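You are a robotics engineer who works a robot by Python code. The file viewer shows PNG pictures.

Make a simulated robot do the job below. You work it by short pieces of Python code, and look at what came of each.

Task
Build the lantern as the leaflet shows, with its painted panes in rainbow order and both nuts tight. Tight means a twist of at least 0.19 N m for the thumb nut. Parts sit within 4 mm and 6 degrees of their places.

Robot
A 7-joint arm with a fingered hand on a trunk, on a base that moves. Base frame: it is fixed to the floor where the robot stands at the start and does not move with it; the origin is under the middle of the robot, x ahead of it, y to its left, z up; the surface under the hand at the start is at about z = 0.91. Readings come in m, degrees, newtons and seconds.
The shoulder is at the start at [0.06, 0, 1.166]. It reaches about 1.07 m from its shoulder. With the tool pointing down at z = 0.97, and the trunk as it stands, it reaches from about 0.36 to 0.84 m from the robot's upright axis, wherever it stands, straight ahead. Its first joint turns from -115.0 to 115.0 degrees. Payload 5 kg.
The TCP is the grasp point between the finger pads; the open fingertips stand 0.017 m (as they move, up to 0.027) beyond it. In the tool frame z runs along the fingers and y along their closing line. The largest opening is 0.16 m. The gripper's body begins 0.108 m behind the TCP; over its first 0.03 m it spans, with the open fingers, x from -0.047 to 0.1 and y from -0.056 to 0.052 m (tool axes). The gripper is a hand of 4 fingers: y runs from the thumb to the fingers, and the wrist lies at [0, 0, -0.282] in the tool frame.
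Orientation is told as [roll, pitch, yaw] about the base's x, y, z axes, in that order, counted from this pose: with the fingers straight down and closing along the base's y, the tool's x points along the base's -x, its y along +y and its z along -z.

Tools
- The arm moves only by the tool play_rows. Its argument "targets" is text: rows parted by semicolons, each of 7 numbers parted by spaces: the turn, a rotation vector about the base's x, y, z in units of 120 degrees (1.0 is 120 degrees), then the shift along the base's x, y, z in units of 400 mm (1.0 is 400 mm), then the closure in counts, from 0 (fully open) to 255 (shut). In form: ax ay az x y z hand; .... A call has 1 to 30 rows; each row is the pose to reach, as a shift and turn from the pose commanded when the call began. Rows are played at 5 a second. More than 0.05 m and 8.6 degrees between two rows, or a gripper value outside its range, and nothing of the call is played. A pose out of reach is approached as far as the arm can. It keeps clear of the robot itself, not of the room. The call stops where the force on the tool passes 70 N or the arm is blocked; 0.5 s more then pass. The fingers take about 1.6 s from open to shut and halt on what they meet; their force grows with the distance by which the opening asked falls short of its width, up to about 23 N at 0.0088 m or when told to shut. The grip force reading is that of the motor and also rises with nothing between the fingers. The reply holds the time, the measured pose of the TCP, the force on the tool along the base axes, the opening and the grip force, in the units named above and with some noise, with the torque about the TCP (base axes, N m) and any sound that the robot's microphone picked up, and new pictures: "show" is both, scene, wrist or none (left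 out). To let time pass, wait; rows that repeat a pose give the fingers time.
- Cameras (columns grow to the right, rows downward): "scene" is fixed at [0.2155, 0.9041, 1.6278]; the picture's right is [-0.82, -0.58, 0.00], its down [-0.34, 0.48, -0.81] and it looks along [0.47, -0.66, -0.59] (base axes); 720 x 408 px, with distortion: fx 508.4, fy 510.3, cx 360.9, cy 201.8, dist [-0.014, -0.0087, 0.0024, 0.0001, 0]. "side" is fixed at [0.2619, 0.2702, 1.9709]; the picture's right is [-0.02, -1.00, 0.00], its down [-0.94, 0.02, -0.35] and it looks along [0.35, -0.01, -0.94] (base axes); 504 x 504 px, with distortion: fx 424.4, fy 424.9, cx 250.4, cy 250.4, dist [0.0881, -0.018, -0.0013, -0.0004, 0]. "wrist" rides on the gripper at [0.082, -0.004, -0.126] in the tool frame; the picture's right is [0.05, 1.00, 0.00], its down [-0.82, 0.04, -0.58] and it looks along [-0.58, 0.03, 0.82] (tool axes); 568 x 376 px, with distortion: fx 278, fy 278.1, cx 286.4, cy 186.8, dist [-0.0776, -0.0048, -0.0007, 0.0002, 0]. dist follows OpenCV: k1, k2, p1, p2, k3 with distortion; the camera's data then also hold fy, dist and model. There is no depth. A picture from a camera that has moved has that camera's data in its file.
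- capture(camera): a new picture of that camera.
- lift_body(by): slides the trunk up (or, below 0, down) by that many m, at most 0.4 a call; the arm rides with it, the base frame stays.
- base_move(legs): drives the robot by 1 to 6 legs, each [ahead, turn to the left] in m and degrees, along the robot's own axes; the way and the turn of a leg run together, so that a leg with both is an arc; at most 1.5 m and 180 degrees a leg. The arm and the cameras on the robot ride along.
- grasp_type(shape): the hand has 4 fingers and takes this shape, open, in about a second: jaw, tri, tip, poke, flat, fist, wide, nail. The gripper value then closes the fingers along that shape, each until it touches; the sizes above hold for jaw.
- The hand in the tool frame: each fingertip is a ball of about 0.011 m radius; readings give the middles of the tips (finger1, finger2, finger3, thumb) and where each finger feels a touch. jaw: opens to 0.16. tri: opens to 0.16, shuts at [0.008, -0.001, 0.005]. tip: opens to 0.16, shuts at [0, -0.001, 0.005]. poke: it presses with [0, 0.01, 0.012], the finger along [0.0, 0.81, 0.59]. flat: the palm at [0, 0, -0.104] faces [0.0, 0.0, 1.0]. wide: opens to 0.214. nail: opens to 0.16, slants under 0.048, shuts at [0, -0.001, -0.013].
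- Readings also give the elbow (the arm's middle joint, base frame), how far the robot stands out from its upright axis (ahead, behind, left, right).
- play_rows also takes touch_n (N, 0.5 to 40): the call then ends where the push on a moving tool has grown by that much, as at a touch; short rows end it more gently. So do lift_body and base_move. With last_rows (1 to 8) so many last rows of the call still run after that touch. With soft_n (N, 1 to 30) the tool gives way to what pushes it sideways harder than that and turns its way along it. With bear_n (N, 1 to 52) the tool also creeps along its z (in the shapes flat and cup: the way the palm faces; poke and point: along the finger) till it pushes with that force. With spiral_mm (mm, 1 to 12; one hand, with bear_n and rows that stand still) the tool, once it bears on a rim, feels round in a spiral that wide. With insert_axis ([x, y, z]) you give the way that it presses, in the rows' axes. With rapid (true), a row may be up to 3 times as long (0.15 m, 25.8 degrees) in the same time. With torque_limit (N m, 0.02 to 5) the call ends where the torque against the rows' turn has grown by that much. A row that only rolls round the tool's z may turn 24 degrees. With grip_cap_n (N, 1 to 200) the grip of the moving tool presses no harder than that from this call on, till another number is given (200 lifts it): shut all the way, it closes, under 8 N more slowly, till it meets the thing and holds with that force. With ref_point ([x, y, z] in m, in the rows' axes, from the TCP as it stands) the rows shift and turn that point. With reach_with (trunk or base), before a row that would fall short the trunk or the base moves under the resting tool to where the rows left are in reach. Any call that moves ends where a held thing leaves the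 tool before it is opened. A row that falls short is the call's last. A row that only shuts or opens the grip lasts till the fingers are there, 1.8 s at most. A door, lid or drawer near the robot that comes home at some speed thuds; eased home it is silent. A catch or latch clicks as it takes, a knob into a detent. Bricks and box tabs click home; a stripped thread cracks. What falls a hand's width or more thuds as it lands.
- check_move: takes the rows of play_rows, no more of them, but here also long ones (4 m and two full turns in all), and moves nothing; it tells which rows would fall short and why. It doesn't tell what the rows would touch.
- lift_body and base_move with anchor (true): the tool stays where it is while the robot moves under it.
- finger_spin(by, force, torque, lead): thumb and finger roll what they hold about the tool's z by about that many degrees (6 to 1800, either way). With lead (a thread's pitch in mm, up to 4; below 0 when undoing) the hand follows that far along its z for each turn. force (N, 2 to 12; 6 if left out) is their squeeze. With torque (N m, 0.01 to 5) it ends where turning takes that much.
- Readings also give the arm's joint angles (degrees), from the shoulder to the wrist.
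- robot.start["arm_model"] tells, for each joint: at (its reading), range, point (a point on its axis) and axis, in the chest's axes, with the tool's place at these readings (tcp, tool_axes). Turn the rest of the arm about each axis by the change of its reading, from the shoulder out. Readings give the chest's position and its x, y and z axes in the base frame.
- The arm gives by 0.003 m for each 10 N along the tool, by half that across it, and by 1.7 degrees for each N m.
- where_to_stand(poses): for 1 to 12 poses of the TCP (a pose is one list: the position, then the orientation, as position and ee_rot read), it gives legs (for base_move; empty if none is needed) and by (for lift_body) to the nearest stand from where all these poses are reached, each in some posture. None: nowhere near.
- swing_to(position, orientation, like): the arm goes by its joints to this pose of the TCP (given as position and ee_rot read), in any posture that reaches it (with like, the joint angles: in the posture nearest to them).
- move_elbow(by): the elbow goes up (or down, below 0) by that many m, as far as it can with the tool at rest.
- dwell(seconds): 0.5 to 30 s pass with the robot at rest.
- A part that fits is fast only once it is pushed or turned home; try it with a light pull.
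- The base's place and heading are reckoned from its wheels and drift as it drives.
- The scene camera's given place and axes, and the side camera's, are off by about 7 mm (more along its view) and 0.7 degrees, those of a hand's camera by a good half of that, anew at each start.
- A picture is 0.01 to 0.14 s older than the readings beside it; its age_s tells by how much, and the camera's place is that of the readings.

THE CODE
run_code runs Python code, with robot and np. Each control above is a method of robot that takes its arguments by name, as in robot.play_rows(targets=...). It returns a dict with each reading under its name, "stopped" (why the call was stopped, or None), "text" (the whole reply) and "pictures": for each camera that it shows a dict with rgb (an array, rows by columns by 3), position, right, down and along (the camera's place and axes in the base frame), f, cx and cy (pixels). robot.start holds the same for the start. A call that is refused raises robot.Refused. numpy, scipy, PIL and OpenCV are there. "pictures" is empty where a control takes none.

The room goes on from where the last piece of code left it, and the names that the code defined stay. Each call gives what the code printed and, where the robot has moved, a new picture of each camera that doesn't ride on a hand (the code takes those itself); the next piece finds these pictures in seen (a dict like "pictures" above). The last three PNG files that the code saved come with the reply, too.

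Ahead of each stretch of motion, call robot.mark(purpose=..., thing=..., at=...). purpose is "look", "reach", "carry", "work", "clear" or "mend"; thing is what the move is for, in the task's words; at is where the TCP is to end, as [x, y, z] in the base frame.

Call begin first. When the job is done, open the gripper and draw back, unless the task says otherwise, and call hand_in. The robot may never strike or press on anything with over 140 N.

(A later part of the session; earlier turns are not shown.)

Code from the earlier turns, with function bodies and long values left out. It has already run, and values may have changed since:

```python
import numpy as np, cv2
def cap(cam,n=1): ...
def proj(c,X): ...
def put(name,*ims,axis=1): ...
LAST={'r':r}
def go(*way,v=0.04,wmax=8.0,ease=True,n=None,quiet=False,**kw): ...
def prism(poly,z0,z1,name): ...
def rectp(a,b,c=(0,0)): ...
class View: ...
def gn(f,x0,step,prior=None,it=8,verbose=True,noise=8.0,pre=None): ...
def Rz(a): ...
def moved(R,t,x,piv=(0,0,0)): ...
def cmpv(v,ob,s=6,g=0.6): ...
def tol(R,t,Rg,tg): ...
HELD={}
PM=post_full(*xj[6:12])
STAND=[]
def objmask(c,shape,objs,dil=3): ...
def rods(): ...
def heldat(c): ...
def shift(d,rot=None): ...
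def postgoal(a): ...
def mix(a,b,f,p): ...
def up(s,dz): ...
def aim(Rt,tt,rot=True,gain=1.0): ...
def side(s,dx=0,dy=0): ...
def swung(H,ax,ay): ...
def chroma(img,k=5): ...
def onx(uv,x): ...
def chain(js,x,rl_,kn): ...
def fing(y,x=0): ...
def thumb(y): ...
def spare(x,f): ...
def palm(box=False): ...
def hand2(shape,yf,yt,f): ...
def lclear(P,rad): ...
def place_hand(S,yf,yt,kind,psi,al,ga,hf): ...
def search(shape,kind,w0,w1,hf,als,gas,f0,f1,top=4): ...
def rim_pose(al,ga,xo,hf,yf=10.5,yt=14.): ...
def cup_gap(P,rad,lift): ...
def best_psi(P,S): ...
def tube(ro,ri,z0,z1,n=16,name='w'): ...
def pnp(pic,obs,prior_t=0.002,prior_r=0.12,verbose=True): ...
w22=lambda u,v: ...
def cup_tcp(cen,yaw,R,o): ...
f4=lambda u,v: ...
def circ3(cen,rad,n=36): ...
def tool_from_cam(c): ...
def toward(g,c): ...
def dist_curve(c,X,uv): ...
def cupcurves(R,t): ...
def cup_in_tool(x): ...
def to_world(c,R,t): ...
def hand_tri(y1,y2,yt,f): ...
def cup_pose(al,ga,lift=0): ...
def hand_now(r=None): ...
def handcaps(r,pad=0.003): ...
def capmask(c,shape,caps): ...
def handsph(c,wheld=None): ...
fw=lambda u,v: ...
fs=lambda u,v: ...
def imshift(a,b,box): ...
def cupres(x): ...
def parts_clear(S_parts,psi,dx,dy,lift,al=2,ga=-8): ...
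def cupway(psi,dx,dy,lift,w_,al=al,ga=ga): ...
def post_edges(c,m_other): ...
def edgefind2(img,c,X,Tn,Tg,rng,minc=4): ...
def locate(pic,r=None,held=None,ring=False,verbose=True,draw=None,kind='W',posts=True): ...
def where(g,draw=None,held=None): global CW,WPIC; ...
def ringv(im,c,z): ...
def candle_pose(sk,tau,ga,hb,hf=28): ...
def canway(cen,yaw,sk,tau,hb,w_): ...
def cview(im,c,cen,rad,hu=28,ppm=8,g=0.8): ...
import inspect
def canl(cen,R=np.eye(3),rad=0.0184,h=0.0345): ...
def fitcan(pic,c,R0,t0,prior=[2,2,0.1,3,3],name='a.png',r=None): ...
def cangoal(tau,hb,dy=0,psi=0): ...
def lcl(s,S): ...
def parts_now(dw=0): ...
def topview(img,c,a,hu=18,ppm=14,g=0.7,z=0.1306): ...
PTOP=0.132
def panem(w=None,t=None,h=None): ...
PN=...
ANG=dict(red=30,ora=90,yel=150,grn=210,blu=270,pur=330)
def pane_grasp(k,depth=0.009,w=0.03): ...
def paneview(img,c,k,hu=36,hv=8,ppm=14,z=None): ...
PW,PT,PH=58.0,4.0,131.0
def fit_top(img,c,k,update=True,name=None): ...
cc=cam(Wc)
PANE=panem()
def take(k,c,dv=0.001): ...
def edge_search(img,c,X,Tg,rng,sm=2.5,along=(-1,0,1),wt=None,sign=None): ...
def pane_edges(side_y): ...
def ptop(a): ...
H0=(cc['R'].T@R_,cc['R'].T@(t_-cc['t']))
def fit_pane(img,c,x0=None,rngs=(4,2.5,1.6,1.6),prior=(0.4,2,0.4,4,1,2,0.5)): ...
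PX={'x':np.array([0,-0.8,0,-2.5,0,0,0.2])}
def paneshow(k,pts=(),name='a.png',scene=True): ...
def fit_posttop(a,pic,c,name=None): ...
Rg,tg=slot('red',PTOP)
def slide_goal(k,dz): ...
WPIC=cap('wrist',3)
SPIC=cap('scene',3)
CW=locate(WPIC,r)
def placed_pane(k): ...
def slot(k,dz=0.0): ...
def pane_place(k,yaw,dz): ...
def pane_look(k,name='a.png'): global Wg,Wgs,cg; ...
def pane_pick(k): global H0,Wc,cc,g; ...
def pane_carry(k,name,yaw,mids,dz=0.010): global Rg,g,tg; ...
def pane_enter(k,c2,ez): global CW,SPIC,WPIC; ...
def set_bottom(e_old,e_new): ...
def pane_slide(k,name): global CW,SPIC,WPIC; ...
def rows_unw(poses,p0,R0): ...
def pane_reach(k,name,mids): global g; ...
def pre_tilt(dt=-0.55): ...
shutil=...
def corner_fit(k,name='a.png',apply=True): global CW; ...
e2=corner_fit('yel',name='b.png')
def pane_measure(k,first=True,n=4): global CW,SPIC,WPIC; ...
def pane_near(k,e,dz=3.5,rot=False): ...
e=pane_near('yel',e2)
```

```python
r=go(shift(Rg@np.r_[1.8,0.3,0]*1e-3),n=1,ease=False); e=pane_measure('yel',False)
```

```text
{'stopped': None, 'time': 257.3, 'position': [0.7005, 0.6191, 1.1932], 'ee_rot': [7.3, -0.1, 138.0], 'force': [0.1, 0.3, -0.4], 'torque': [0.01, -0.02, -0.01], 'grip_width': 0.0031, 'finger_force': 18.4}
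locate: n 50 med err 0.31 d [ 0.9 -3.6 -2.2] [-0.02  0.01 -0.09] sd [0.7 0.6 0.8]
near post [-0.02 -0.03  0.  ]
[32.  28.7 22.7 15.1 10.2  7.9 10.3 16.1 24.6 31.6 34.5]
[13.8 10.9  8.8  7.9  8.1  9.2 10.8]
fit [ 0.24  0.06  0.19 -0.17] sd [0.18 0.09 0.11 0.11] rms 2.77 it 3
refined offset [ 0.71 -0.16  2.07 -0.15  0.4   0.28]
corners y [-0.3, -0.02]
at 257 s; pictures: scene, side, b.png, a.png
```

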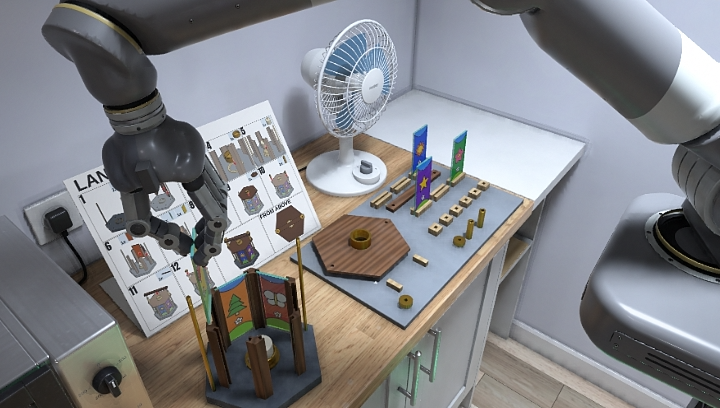

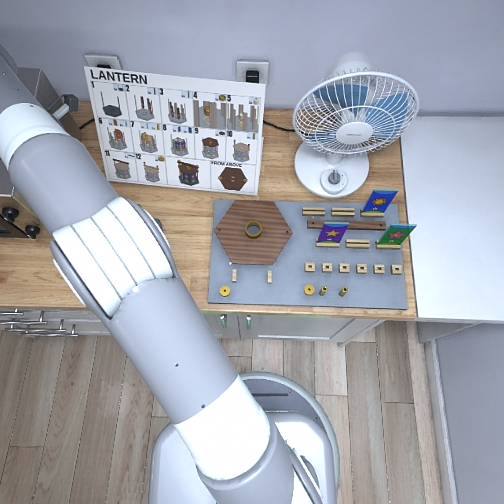

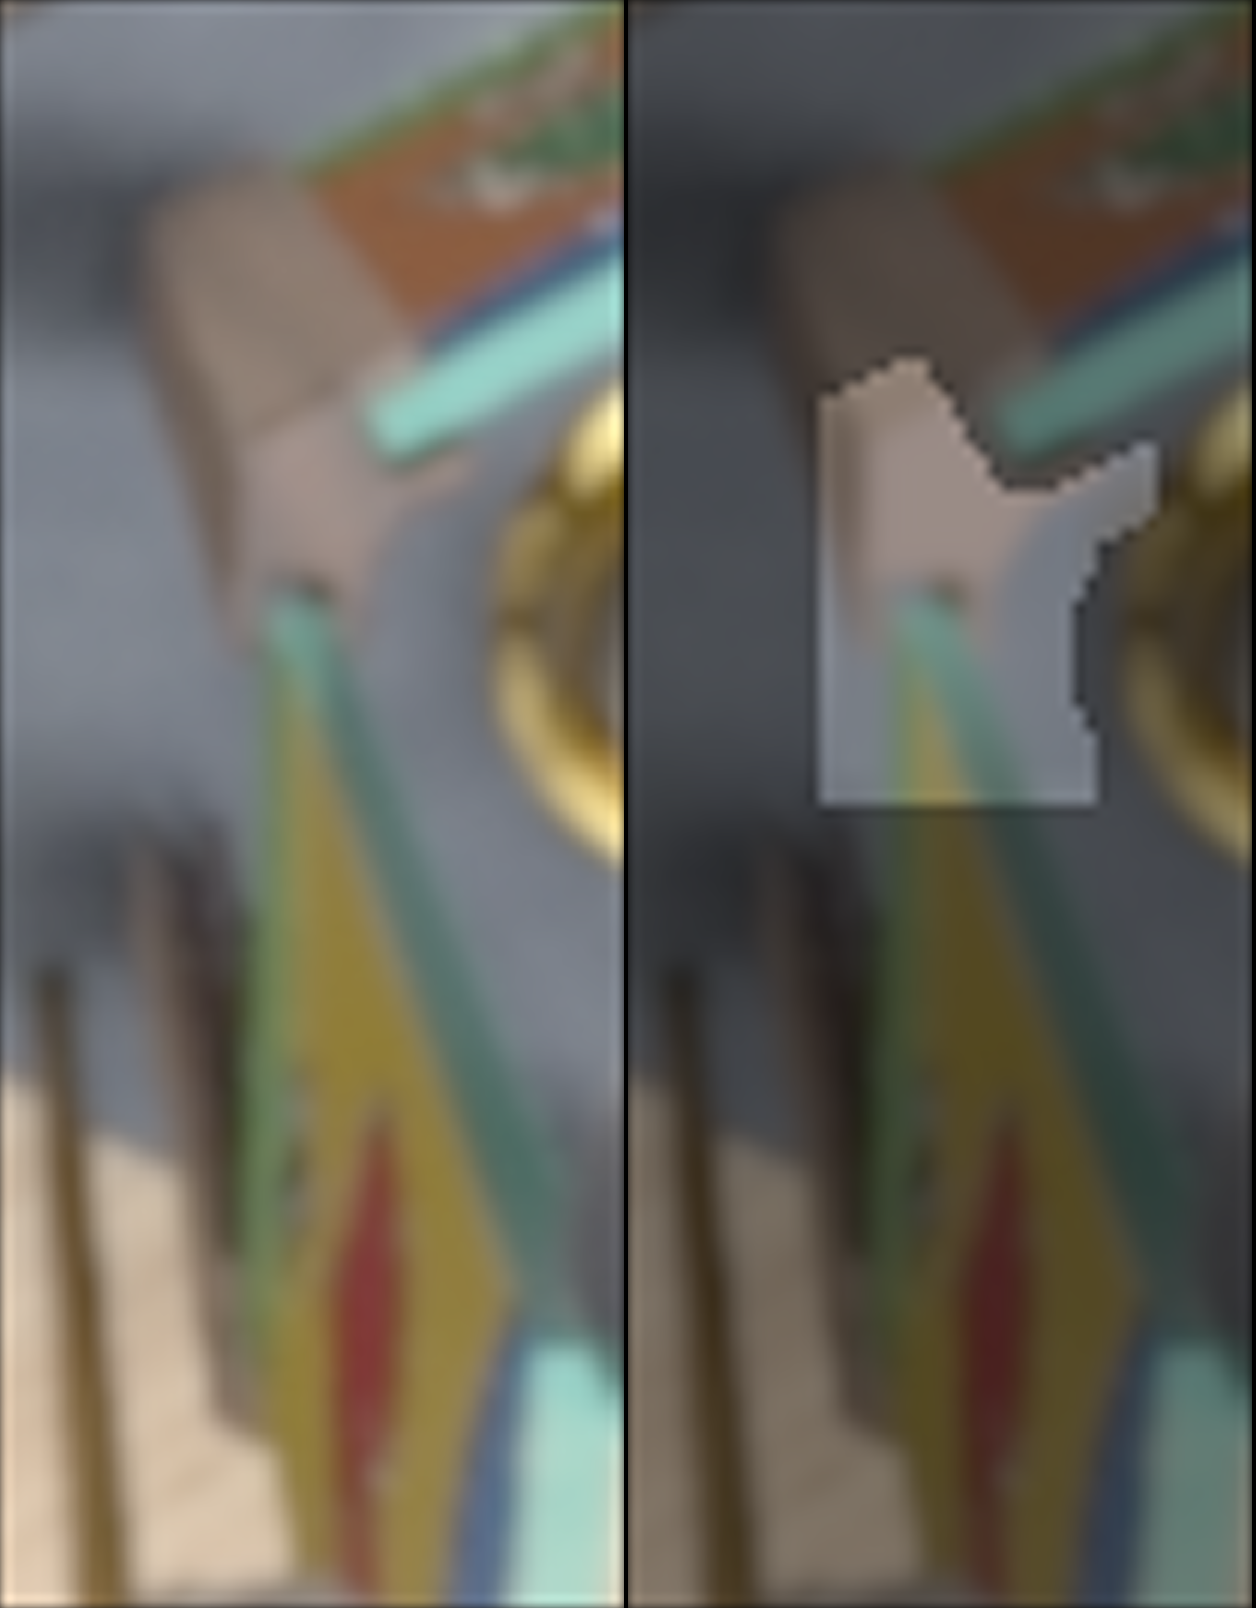

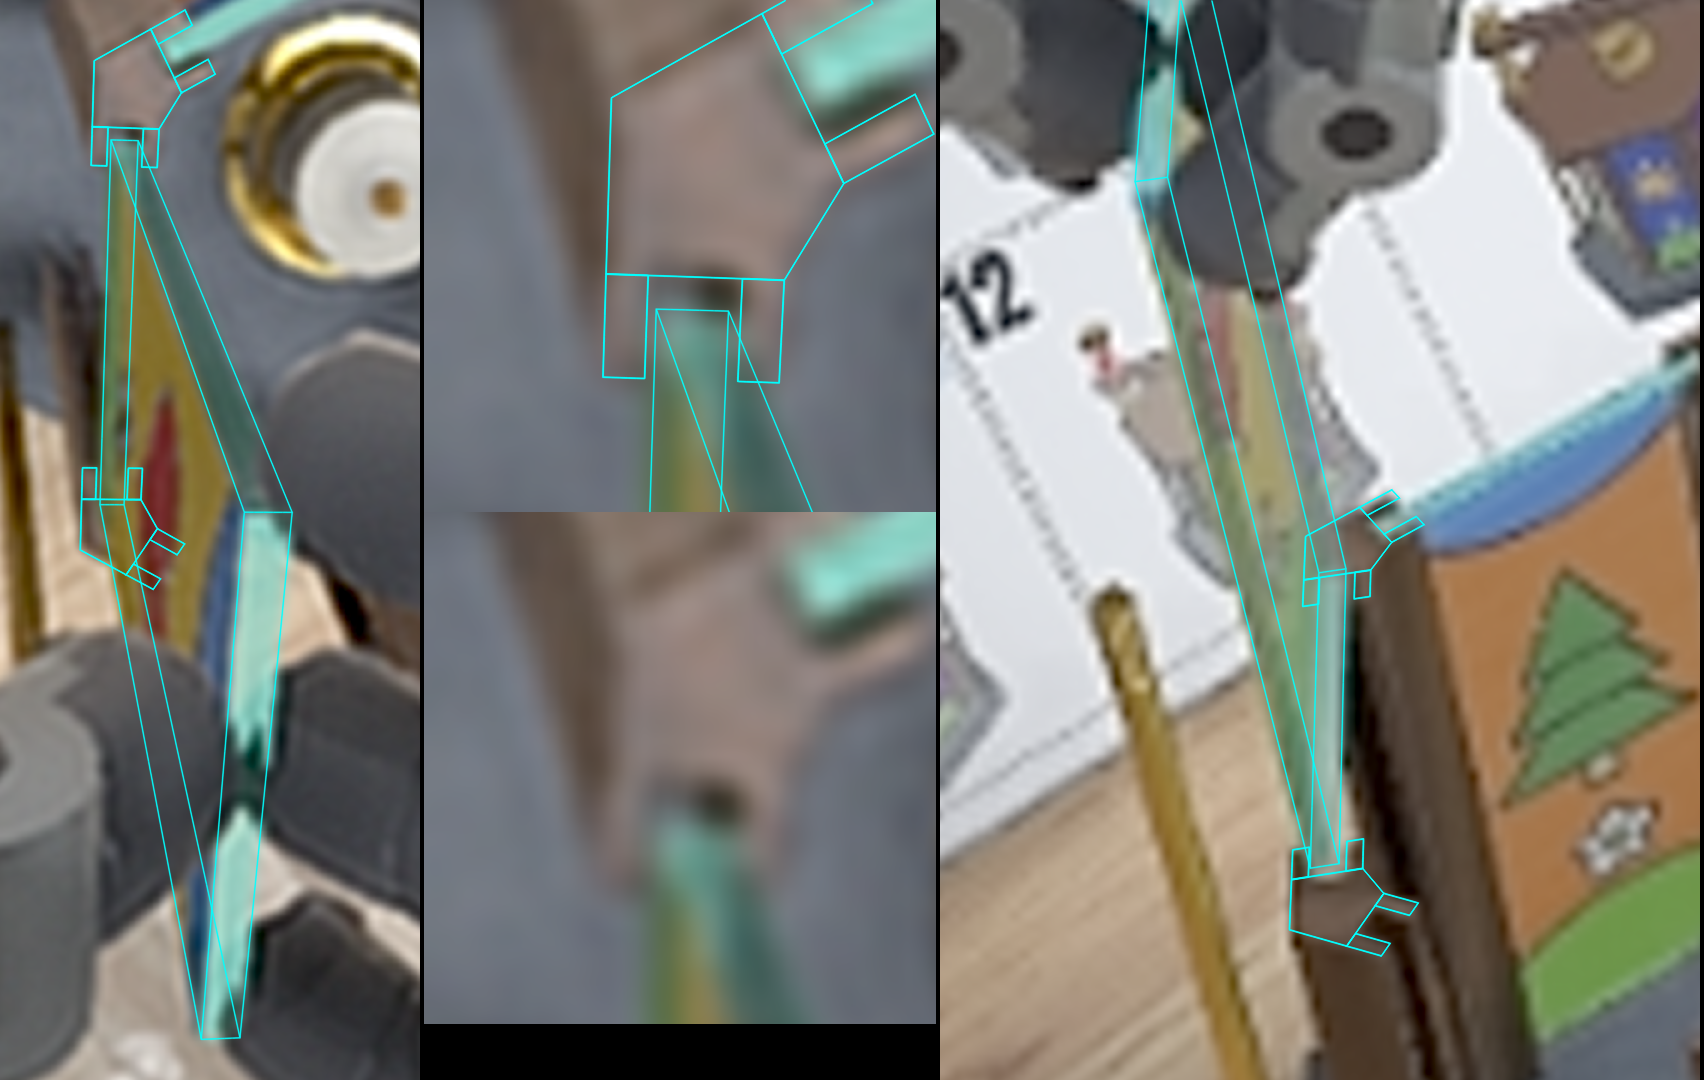

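```python
r=pane_enter('yel',[0.5,-0.2],2.1)
if not r['stopped'] and r['force'][2]<1.5:
    shutil.copy('a.png','b.png'); pane_slide('yel','yellow pane')
```

```text
{'stopped': None, 'time': 258.6, 'position': [0.6995, 0.6192, 1.1841], 'ee_rot': [7.3, -0.2, 138.0], 'force': [0.4, 0.4, 0.1], 'torque': [0.0, 0.0, -0.01], 'grip_width': 0.0031, 'finger_force': 18.5}
locate: n 52 med err 0.29 d [ 3.3 -2.2 -1.7] [-0.05  0.05 -0.07] sd [0.7 0.6 0.7]
[ 0.49 -0.62 -7.42 -0.11  0.4   0.15] [[0.0299, 0.0108, 0.0052], [0.0002, 0.0114, 0.0063], [-0.0302, 0.0112, 0.0065], [-0.0007, -0.0113, 0.0026]]
slide [   0.7   -1.2 -101.2]
{'stopped': None, 'time': 263.3, 'position': [0.7018, 0.6166, 1.0826], 'ee_rot': [7.3, -0.1, 138.0], 'force': [0.0, -1.0, -0.9], 'torque': [0.0, -0.03, -0.01], 'grip_width': 0.0036, 'finger_force': 17.7}
locate: n 49 med err 0.31 d [ 1.5 -2.2 -1.8] [-0.09  0.01 -0.05] sd [0.5 0.5 0.6]
[-1.3 -0.5 24.5 -0.2  0.5  0.2]
{'stopped': None, 'time': 264.9, 'position': [0.7018, 0.617, 1.0827], 'ee_rot': [7.3, -0.1, 138.0], 'force': [0.0, 0.9, 0.3], 'torque': [0.02, -0.03, -0.05], 'grip_width': 0.0205, 'finger_force': 0.0}
[[0.0301, 0.0213, 0.0054], [-0.0003, 0.0205, 0.0078], [-0.0292, 0.021, 0.0063], [-0.0003, -0.0227, 0.0032]] {}
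locate: n 52 med err 0.37 d [ 1.4 -2.3 -1.7] [-0.1  -0.   -0.07] sd [0.5 0.5 0.6]
at 265 s; pictures: scene, side, b.png, a.png
```

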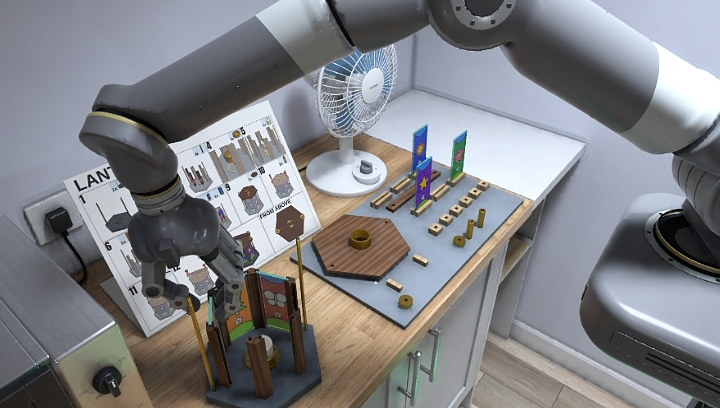

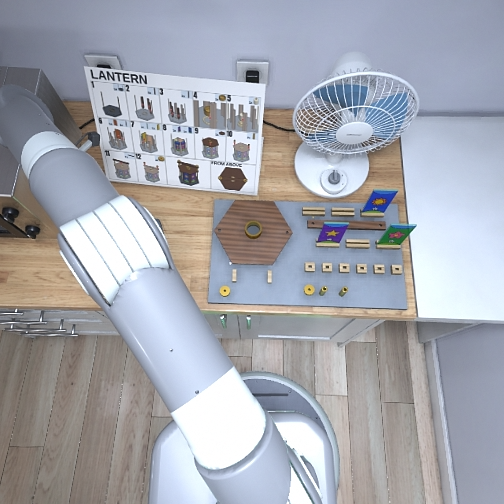

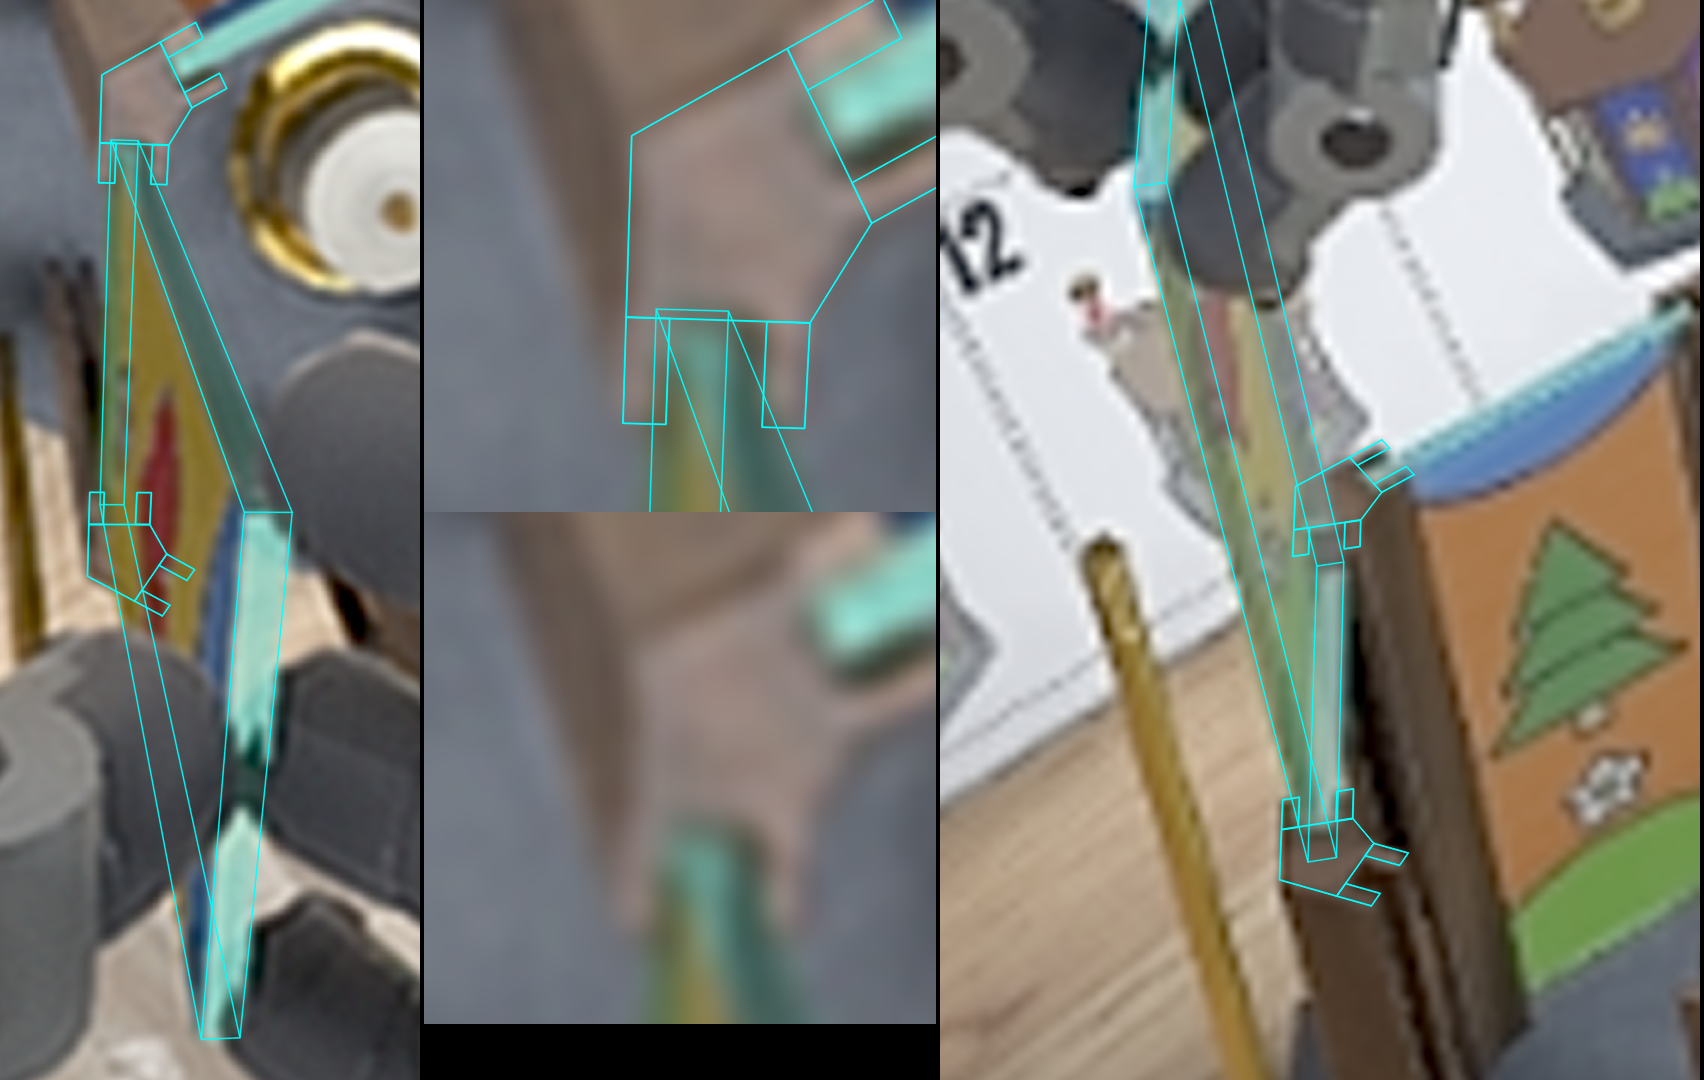

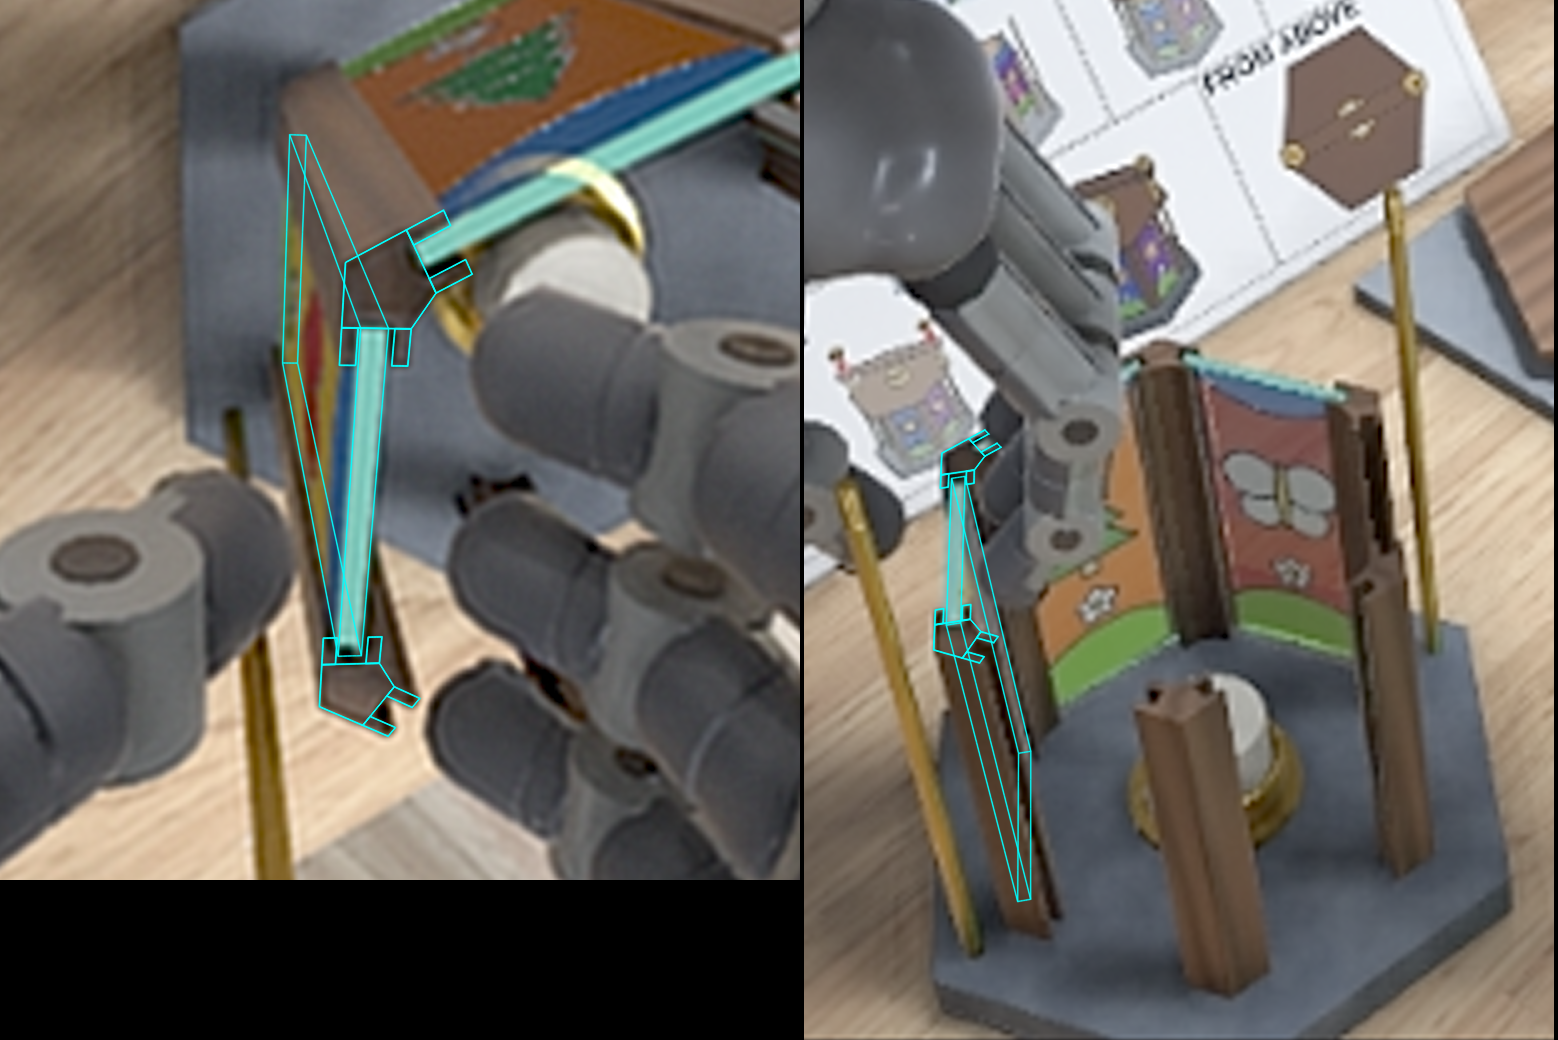

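```python
PN['grn']['R']=Rz(-93.5); PN['grn']['t']+=Rz(-93.5)@[0.001,0.0005,0]
pane_reach('grn','green pane',lambda s0,g:[up(s0,0.03),mix(s0,g,0.05,[0.70,0.56,1.165]),mix(s0,g,0.25,[0.695,0.44,1.17]),mix(s0,g,1,[0.655,-0.06,1.105])])
```

```text
clear: hand-rod0 21mm @0.18 [-32.0, 21.0, 8.0]; hand-rod180 29mm @0.00 [-32.0, 21.0, 8.0]; hand-Lyel 37mm @0.00 [-2.0, -24.0, 7.0]; hand-blu 40mm @0.99 [28.0, 41.0, -12.0]; hand-post180 42mm @0.00 [-2.0, -24.0, 7.0]
clear: hand-post180 14mm @0.00 [-32.0, 21.0, 8.0]; hand-post120 15mm @0.00 [28.0, 21.0, 8.0]; hand-Lyel 16mm @0.00 [-2.0, -24.0, 7.0]
every row is in reach
{'stopped': None, 'time': 270.3, 'position': [0.6483, -0.0998, 1.0751], 'ee_rot': [4.9, 0.1, -93.7], 'force': [0.4, -0.6, -0.5], 'torque': [-0.03, 0.02, 0.01], 'grip_width': 0.0205, 'finger_force': 0.0}
grn ends -28.9 29.8 width 58.7 centre 0.45 1.22 yaw 0.63 thick 3.9
off [-1.3 -0.8 26.2] [-0.76  0.09  0.16]
at 270 s; pictures: scene, side, b.png, a.png
```

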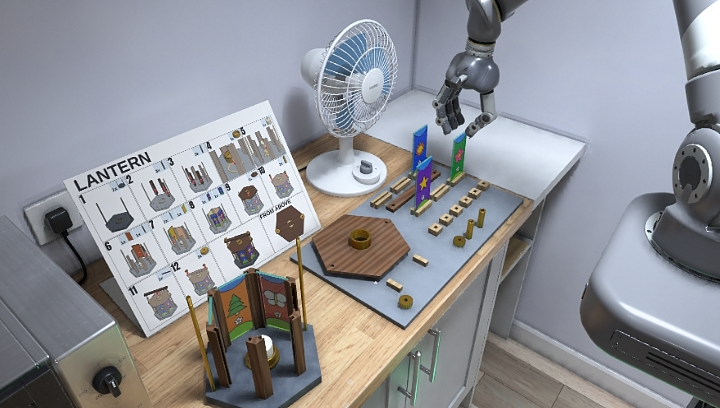

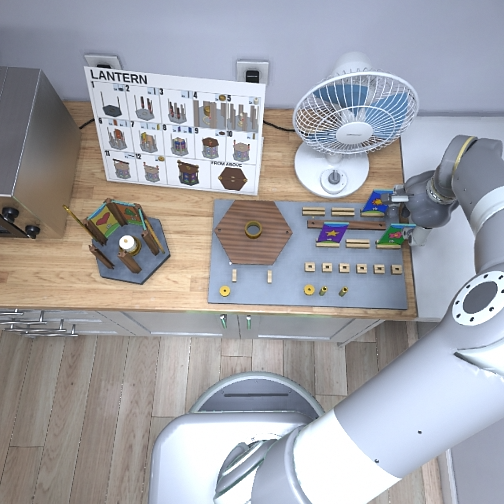

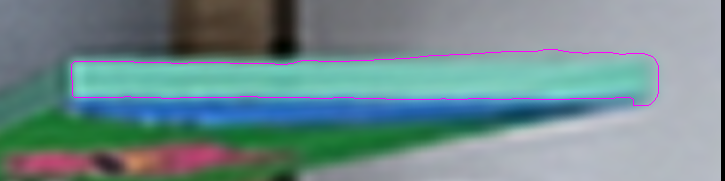

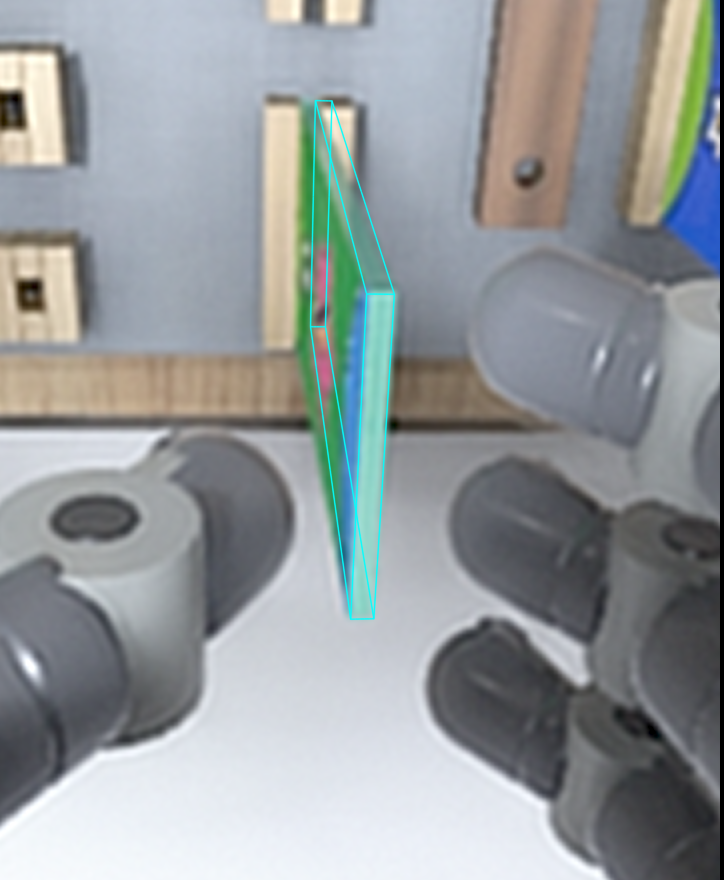

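```python
src=inspect.getsource(fit_top).replace("m=(np.linalg.norm(o-ref,axis=2)<48)","m=((np.linalg.norm(o-ref,axis=2)<62)&((o[...,1]-o[...,0])>0.5*(ref[1]-ref[0])))"); exec(src)
g=pane_look('grn'); ok=pane_pick('grn'); print(ok)
```

```text
grn ends -29.4 28.8 width 58.2 centre -0.30 -0.18 yaw -0.65 thick 4.0
off [-1.  -0.6 26.2] [-0.11  0.09  0.16]
{'stopped': None, 'time': 272.0, 'position': [0.6496, -0.101, 1.0493], 'ee_rot': [4.9, 0.0, -93.6], 'force': [0.1, -0.7, 1.0], 'torque': [-0.01, -0.01, -0.01], 'grip_width': 0.0205, 'finger_force': 0.0}
grn ends -28.6 29.3 width 57.9 centre 0.35 -0.24 yaw 0.09 thick 4.0
off [ 0.4  1.  -0.6] [-0.12  0.06  0.04]
{'stopped': None, 'time': 274.4, 'position': [0.6497, -0.101, 1.0492], 'ee_rot': [4.9, 0.1, -93.7], 'force': [-0.1, 0.1, 0.3], 'torque': [0.03, -0.04, 0.03], 'grip_width': 0.0051, 'finger_force': 17.6}
[[0.03, 0.0108, 0.0057], [0.0002, 0.0119, 0.0044], [-0.0307, 0.0117, 0.0044], [0.0005, -0.0105, 0.0019]] [[0.029, 0.0031, 0.0035], [0.0006, 0.0038, 0.0034], [-0.0289, 0.0022, 0.0041], [0.0003, -0.0016, 0.0038]]
pane fit [-0.13  0.5   0.42 -3.59 -0.   -0.05  0.37] n 43 med 0.18 ends [ 0.03 -0.46  1.65] [ True  True False]
True
at 274 s; pictures: scene, side, b.png, a.png
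```

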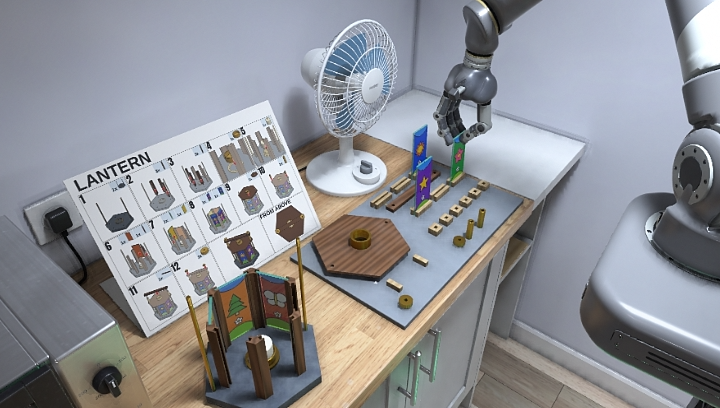

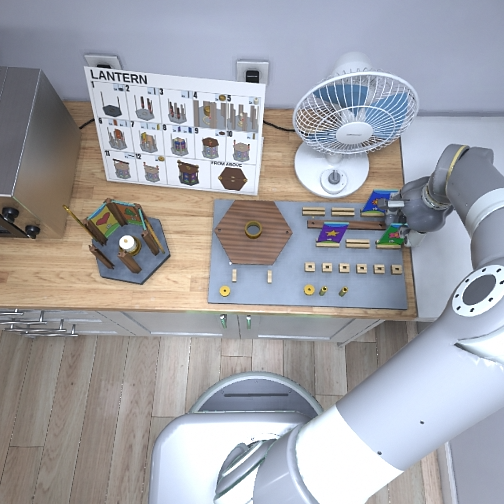

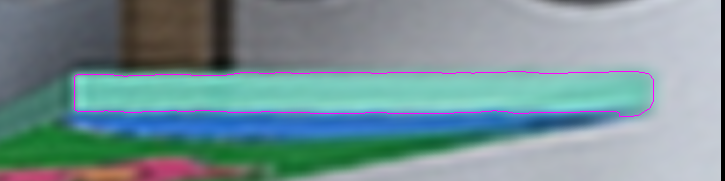

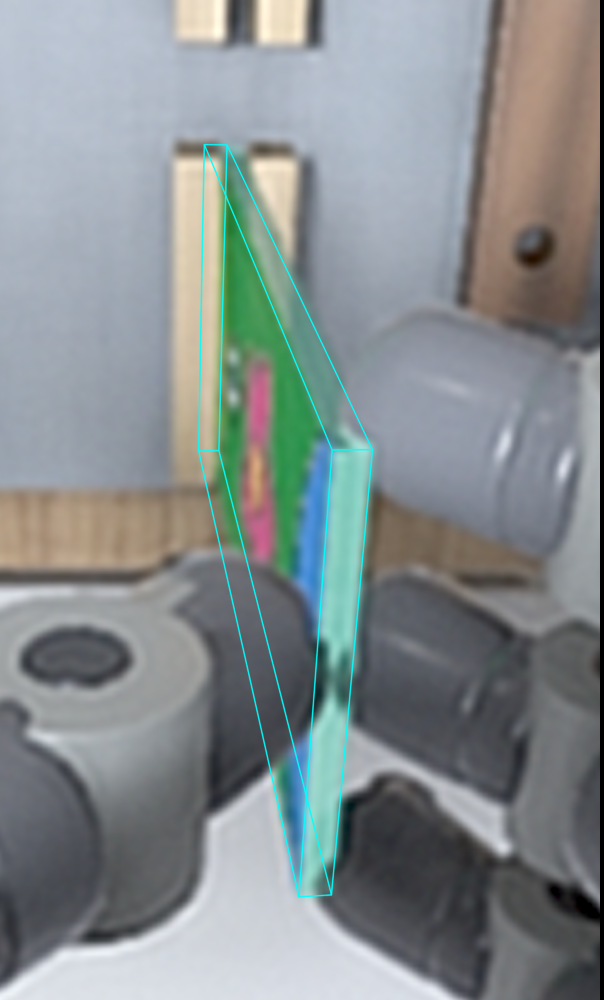

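```python
src=inspect.getsource(fit_pane).replace("Xl,Tl,Nl,sg=pane_edges(-1);","Xl,Tl,Nl,sg=[v[pane_edges(-1)[0][:,2]>0.12] for v in pane_edges(-1)];").replace("x/prior]","(x-xp)/prior]").replace("sd=np.abs(Nl[:,1])","sd=np.abs(Nl[:,1]); xp=np.r_[0,0,0,x[3:5],0,0.2]; prior=np.array(prior); prior[3:5]=0.01").replace("rngs=(4,2.5,1.6,1.6)","rngs=(2.5,1.6,1.6)")
exec(src)
PX['x'][3]=-1.9; pre_tilt()
e=pane_carry('grn','green pane',-162.4,lambda s0,g:[up(s0,0.024),up(side(s0,0.0,-0.02),0.07),mix(s0,g,0.1,[0.605,0.02,1.20]),mix(s0,g,0.8,[0.575,0.46,1.225]),mix(s0,g,1,[0.615,0.60,1.225])])
```

```text
clear: held-Lyel 16mm @0.99 [25.0, -15.0, 126.0]; held-rod180 17mm @0.98 [25.0, -15.0, 126.0]; held-table 27mm @0.00 [25.0, -15.0, 126.0]; held-rod0 32mm @0.79 [25.0, -10.0, 87.0]; held-post300 36mm @0.86 [-2.0, -15.0, 126.0]; held-pur 42mm @0.18 [25.0, -15.0, 126.0]
every row is in reach
{'stopped': None, 'time': 280.9, 'position': [0.6419, 0.6306, 1.2013], 'ee_rot': [7.0, 0.0, -162.5], 'force': [0.0, -0.3, -1.3], 'torque': [-0.02, -0.03, 0.01], 'grip_width': 0.005, 'finger_force': 18.2}
locate: n 34 med err 0.18 d [ 2.4 -1.7  0.1] [-0.09  0.03 -0.03] sd [0.8 0.7 1.3]
pane fit [-0.08  0.98  0.2  -2.45 -0.    0.13  0.49] n 30 med 0.11 ends [-0.01 -0.36 -0.93] [ True  True  True]
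near post [0.07 0.09 0.  ]
[ 6.2  5.5  5.7  7.1  9.1 10.9 12.1 11.7 10.5  9.6  9.1]
[8.2 6.9 5.9 5.5 5.5 6.  6.6]
fit [ 0.56 -1.59  0.2  -0.05] sd [0.2  0.12 0.14 0.11] rms 2.28 it 4
refined offset [-0.43 -0.69 10.73 -0.98 -0.27  0.17]
corners y [-0.78, -0.6]
at 281 s; pictures: scene, side, b.png, a.png
```

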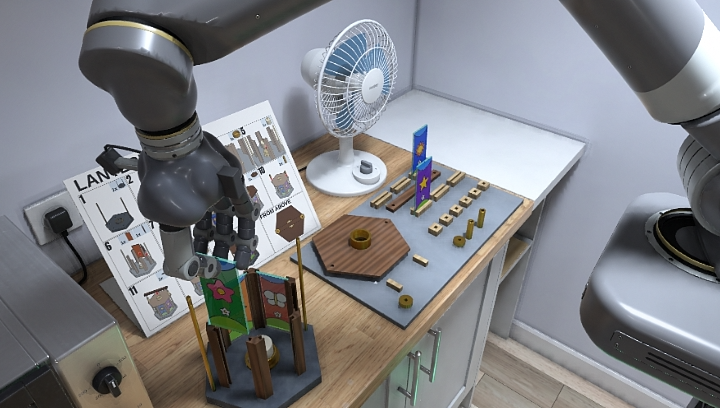

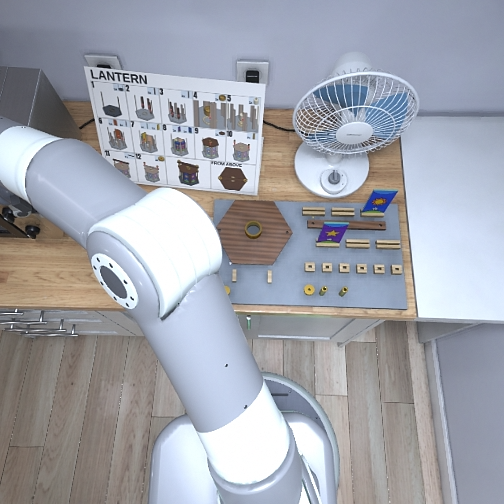

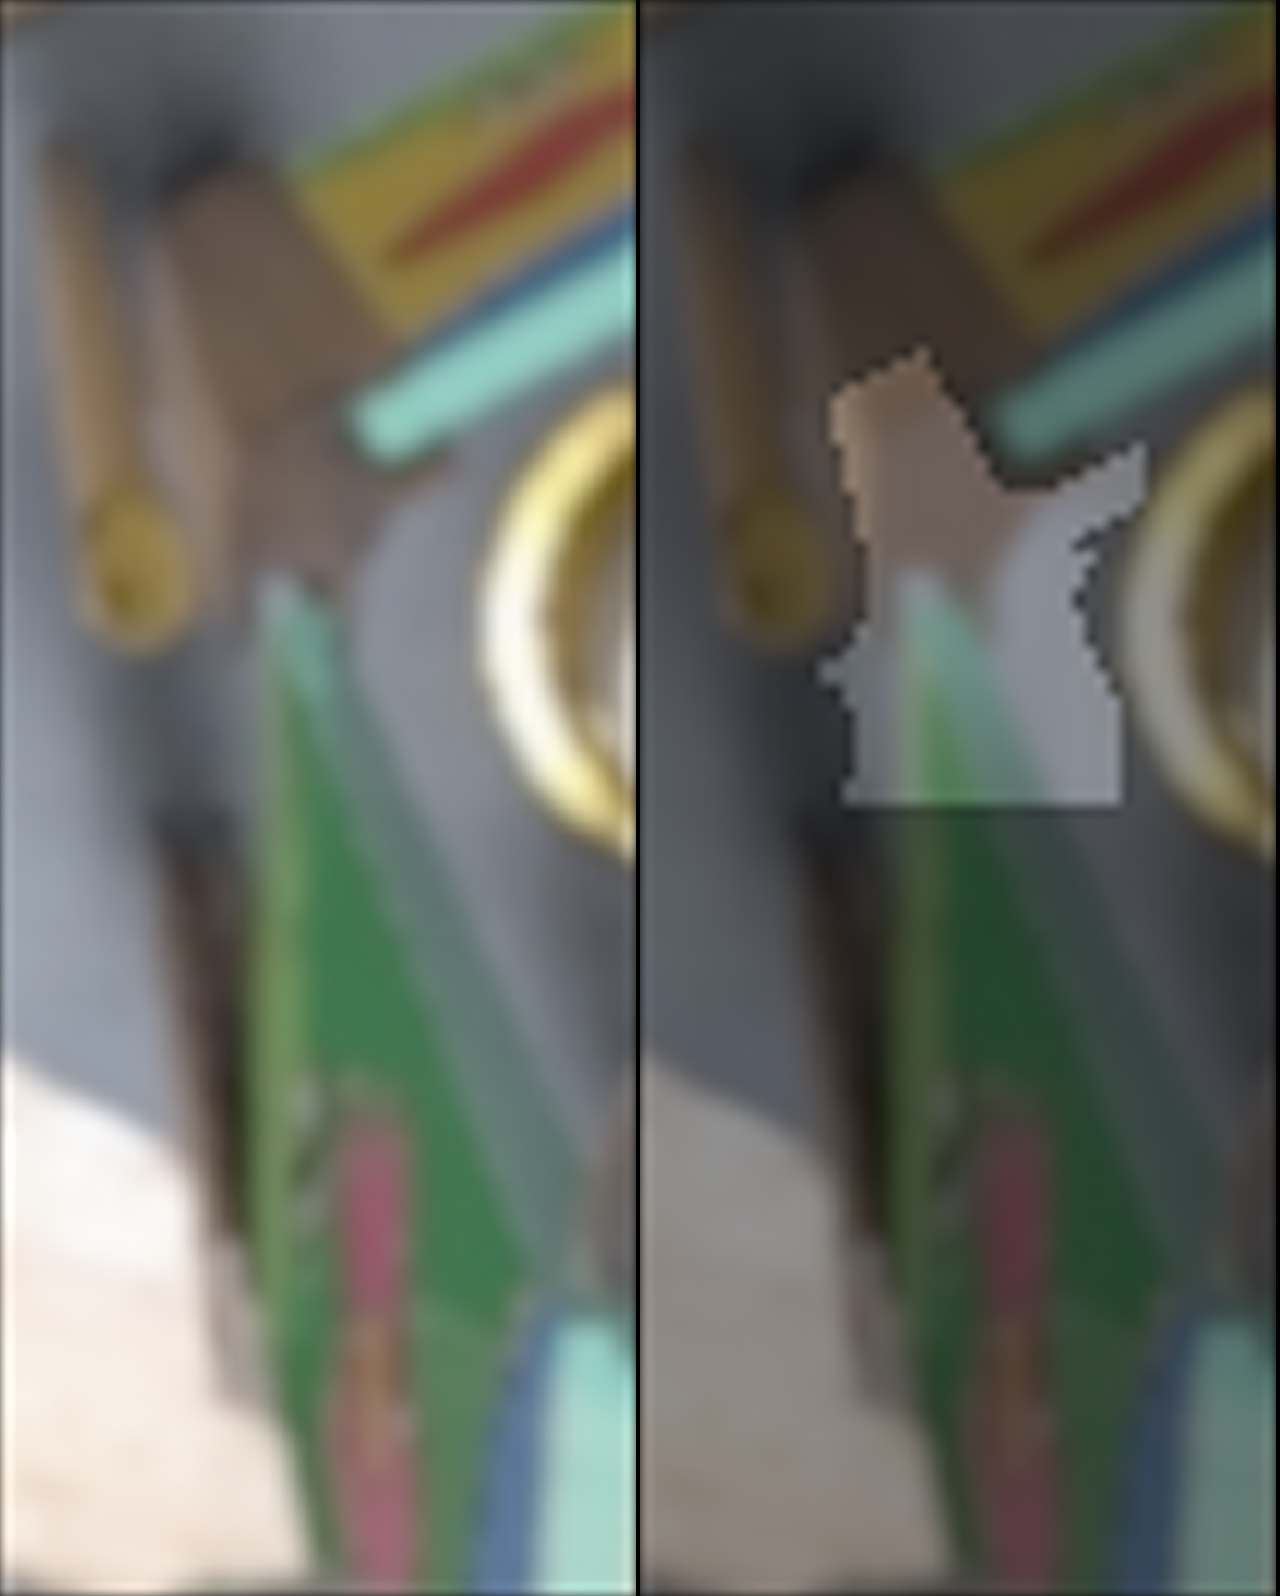

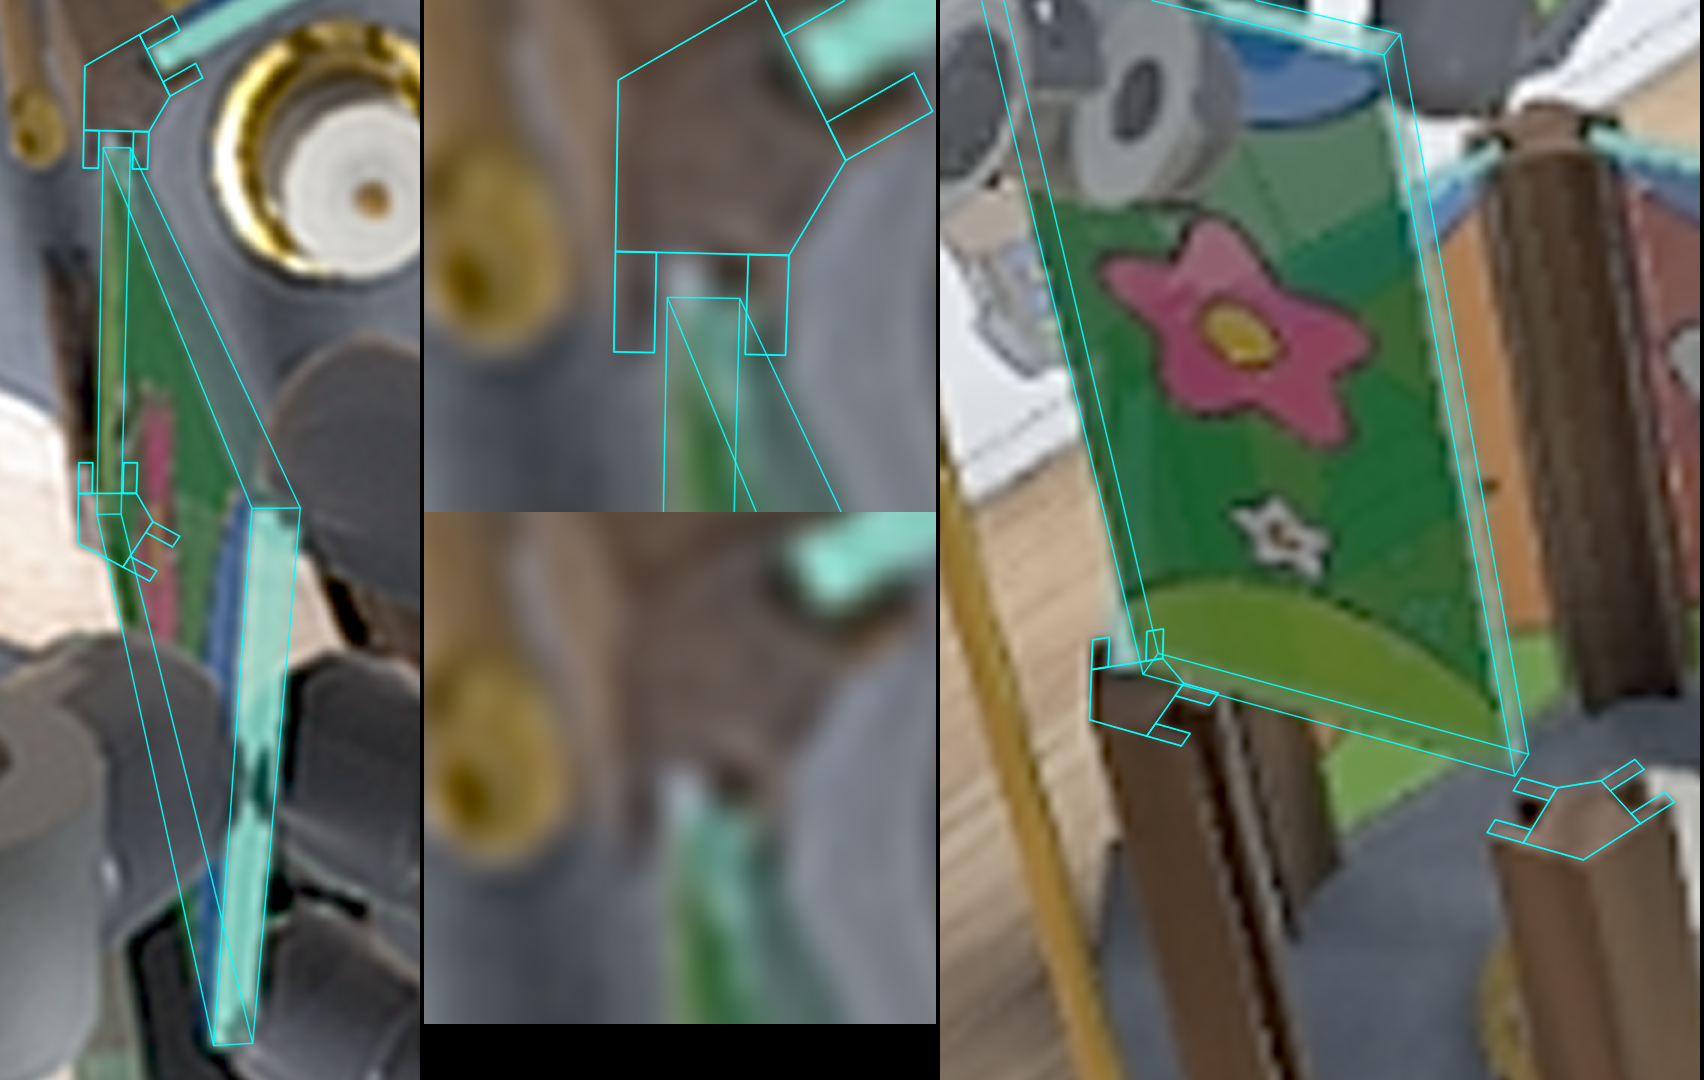

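```python
e=pane_near('grn',e,dz=4.0)
```

```text
{'stopped': None, 'time': 281.8, 'position': [0.6414, 0.6305, 1.1926], 'ee_rot': [7.0, 0.0, -162.5], 'force': [1.1, -0.3, -0.2], 'torque': [0.0, 0.01, 0.04], 'grip_width': 0.005, 'finger_force': 17.6}
locate: n 36 med err 0.20 d [ 2.4 -1.8  1.1] [-0.1   0.04 -0.03] sd [0.7 0.7 1. ]
near post [ 0.23 -0.28  0.  ]
[10.6  9.4  8.2  7.1  6.5  6.4  7.2  8.9 10.7 12.6 12.8]
[11.3  8.6  7.1  6.4  6.3  6.3  6.4]
fit [ 0.88  0.03 -0.12  0.16] sd [0.25 0.15 0.12 0.1 ] rms 2.48 it 2
refined offset [ 0.03  0.29  3.12 -1.06 -0.78  0.2 ]
corners y [0.18, 0.39]
at 282 s; pictures: scene, side, b.png, a.png
```

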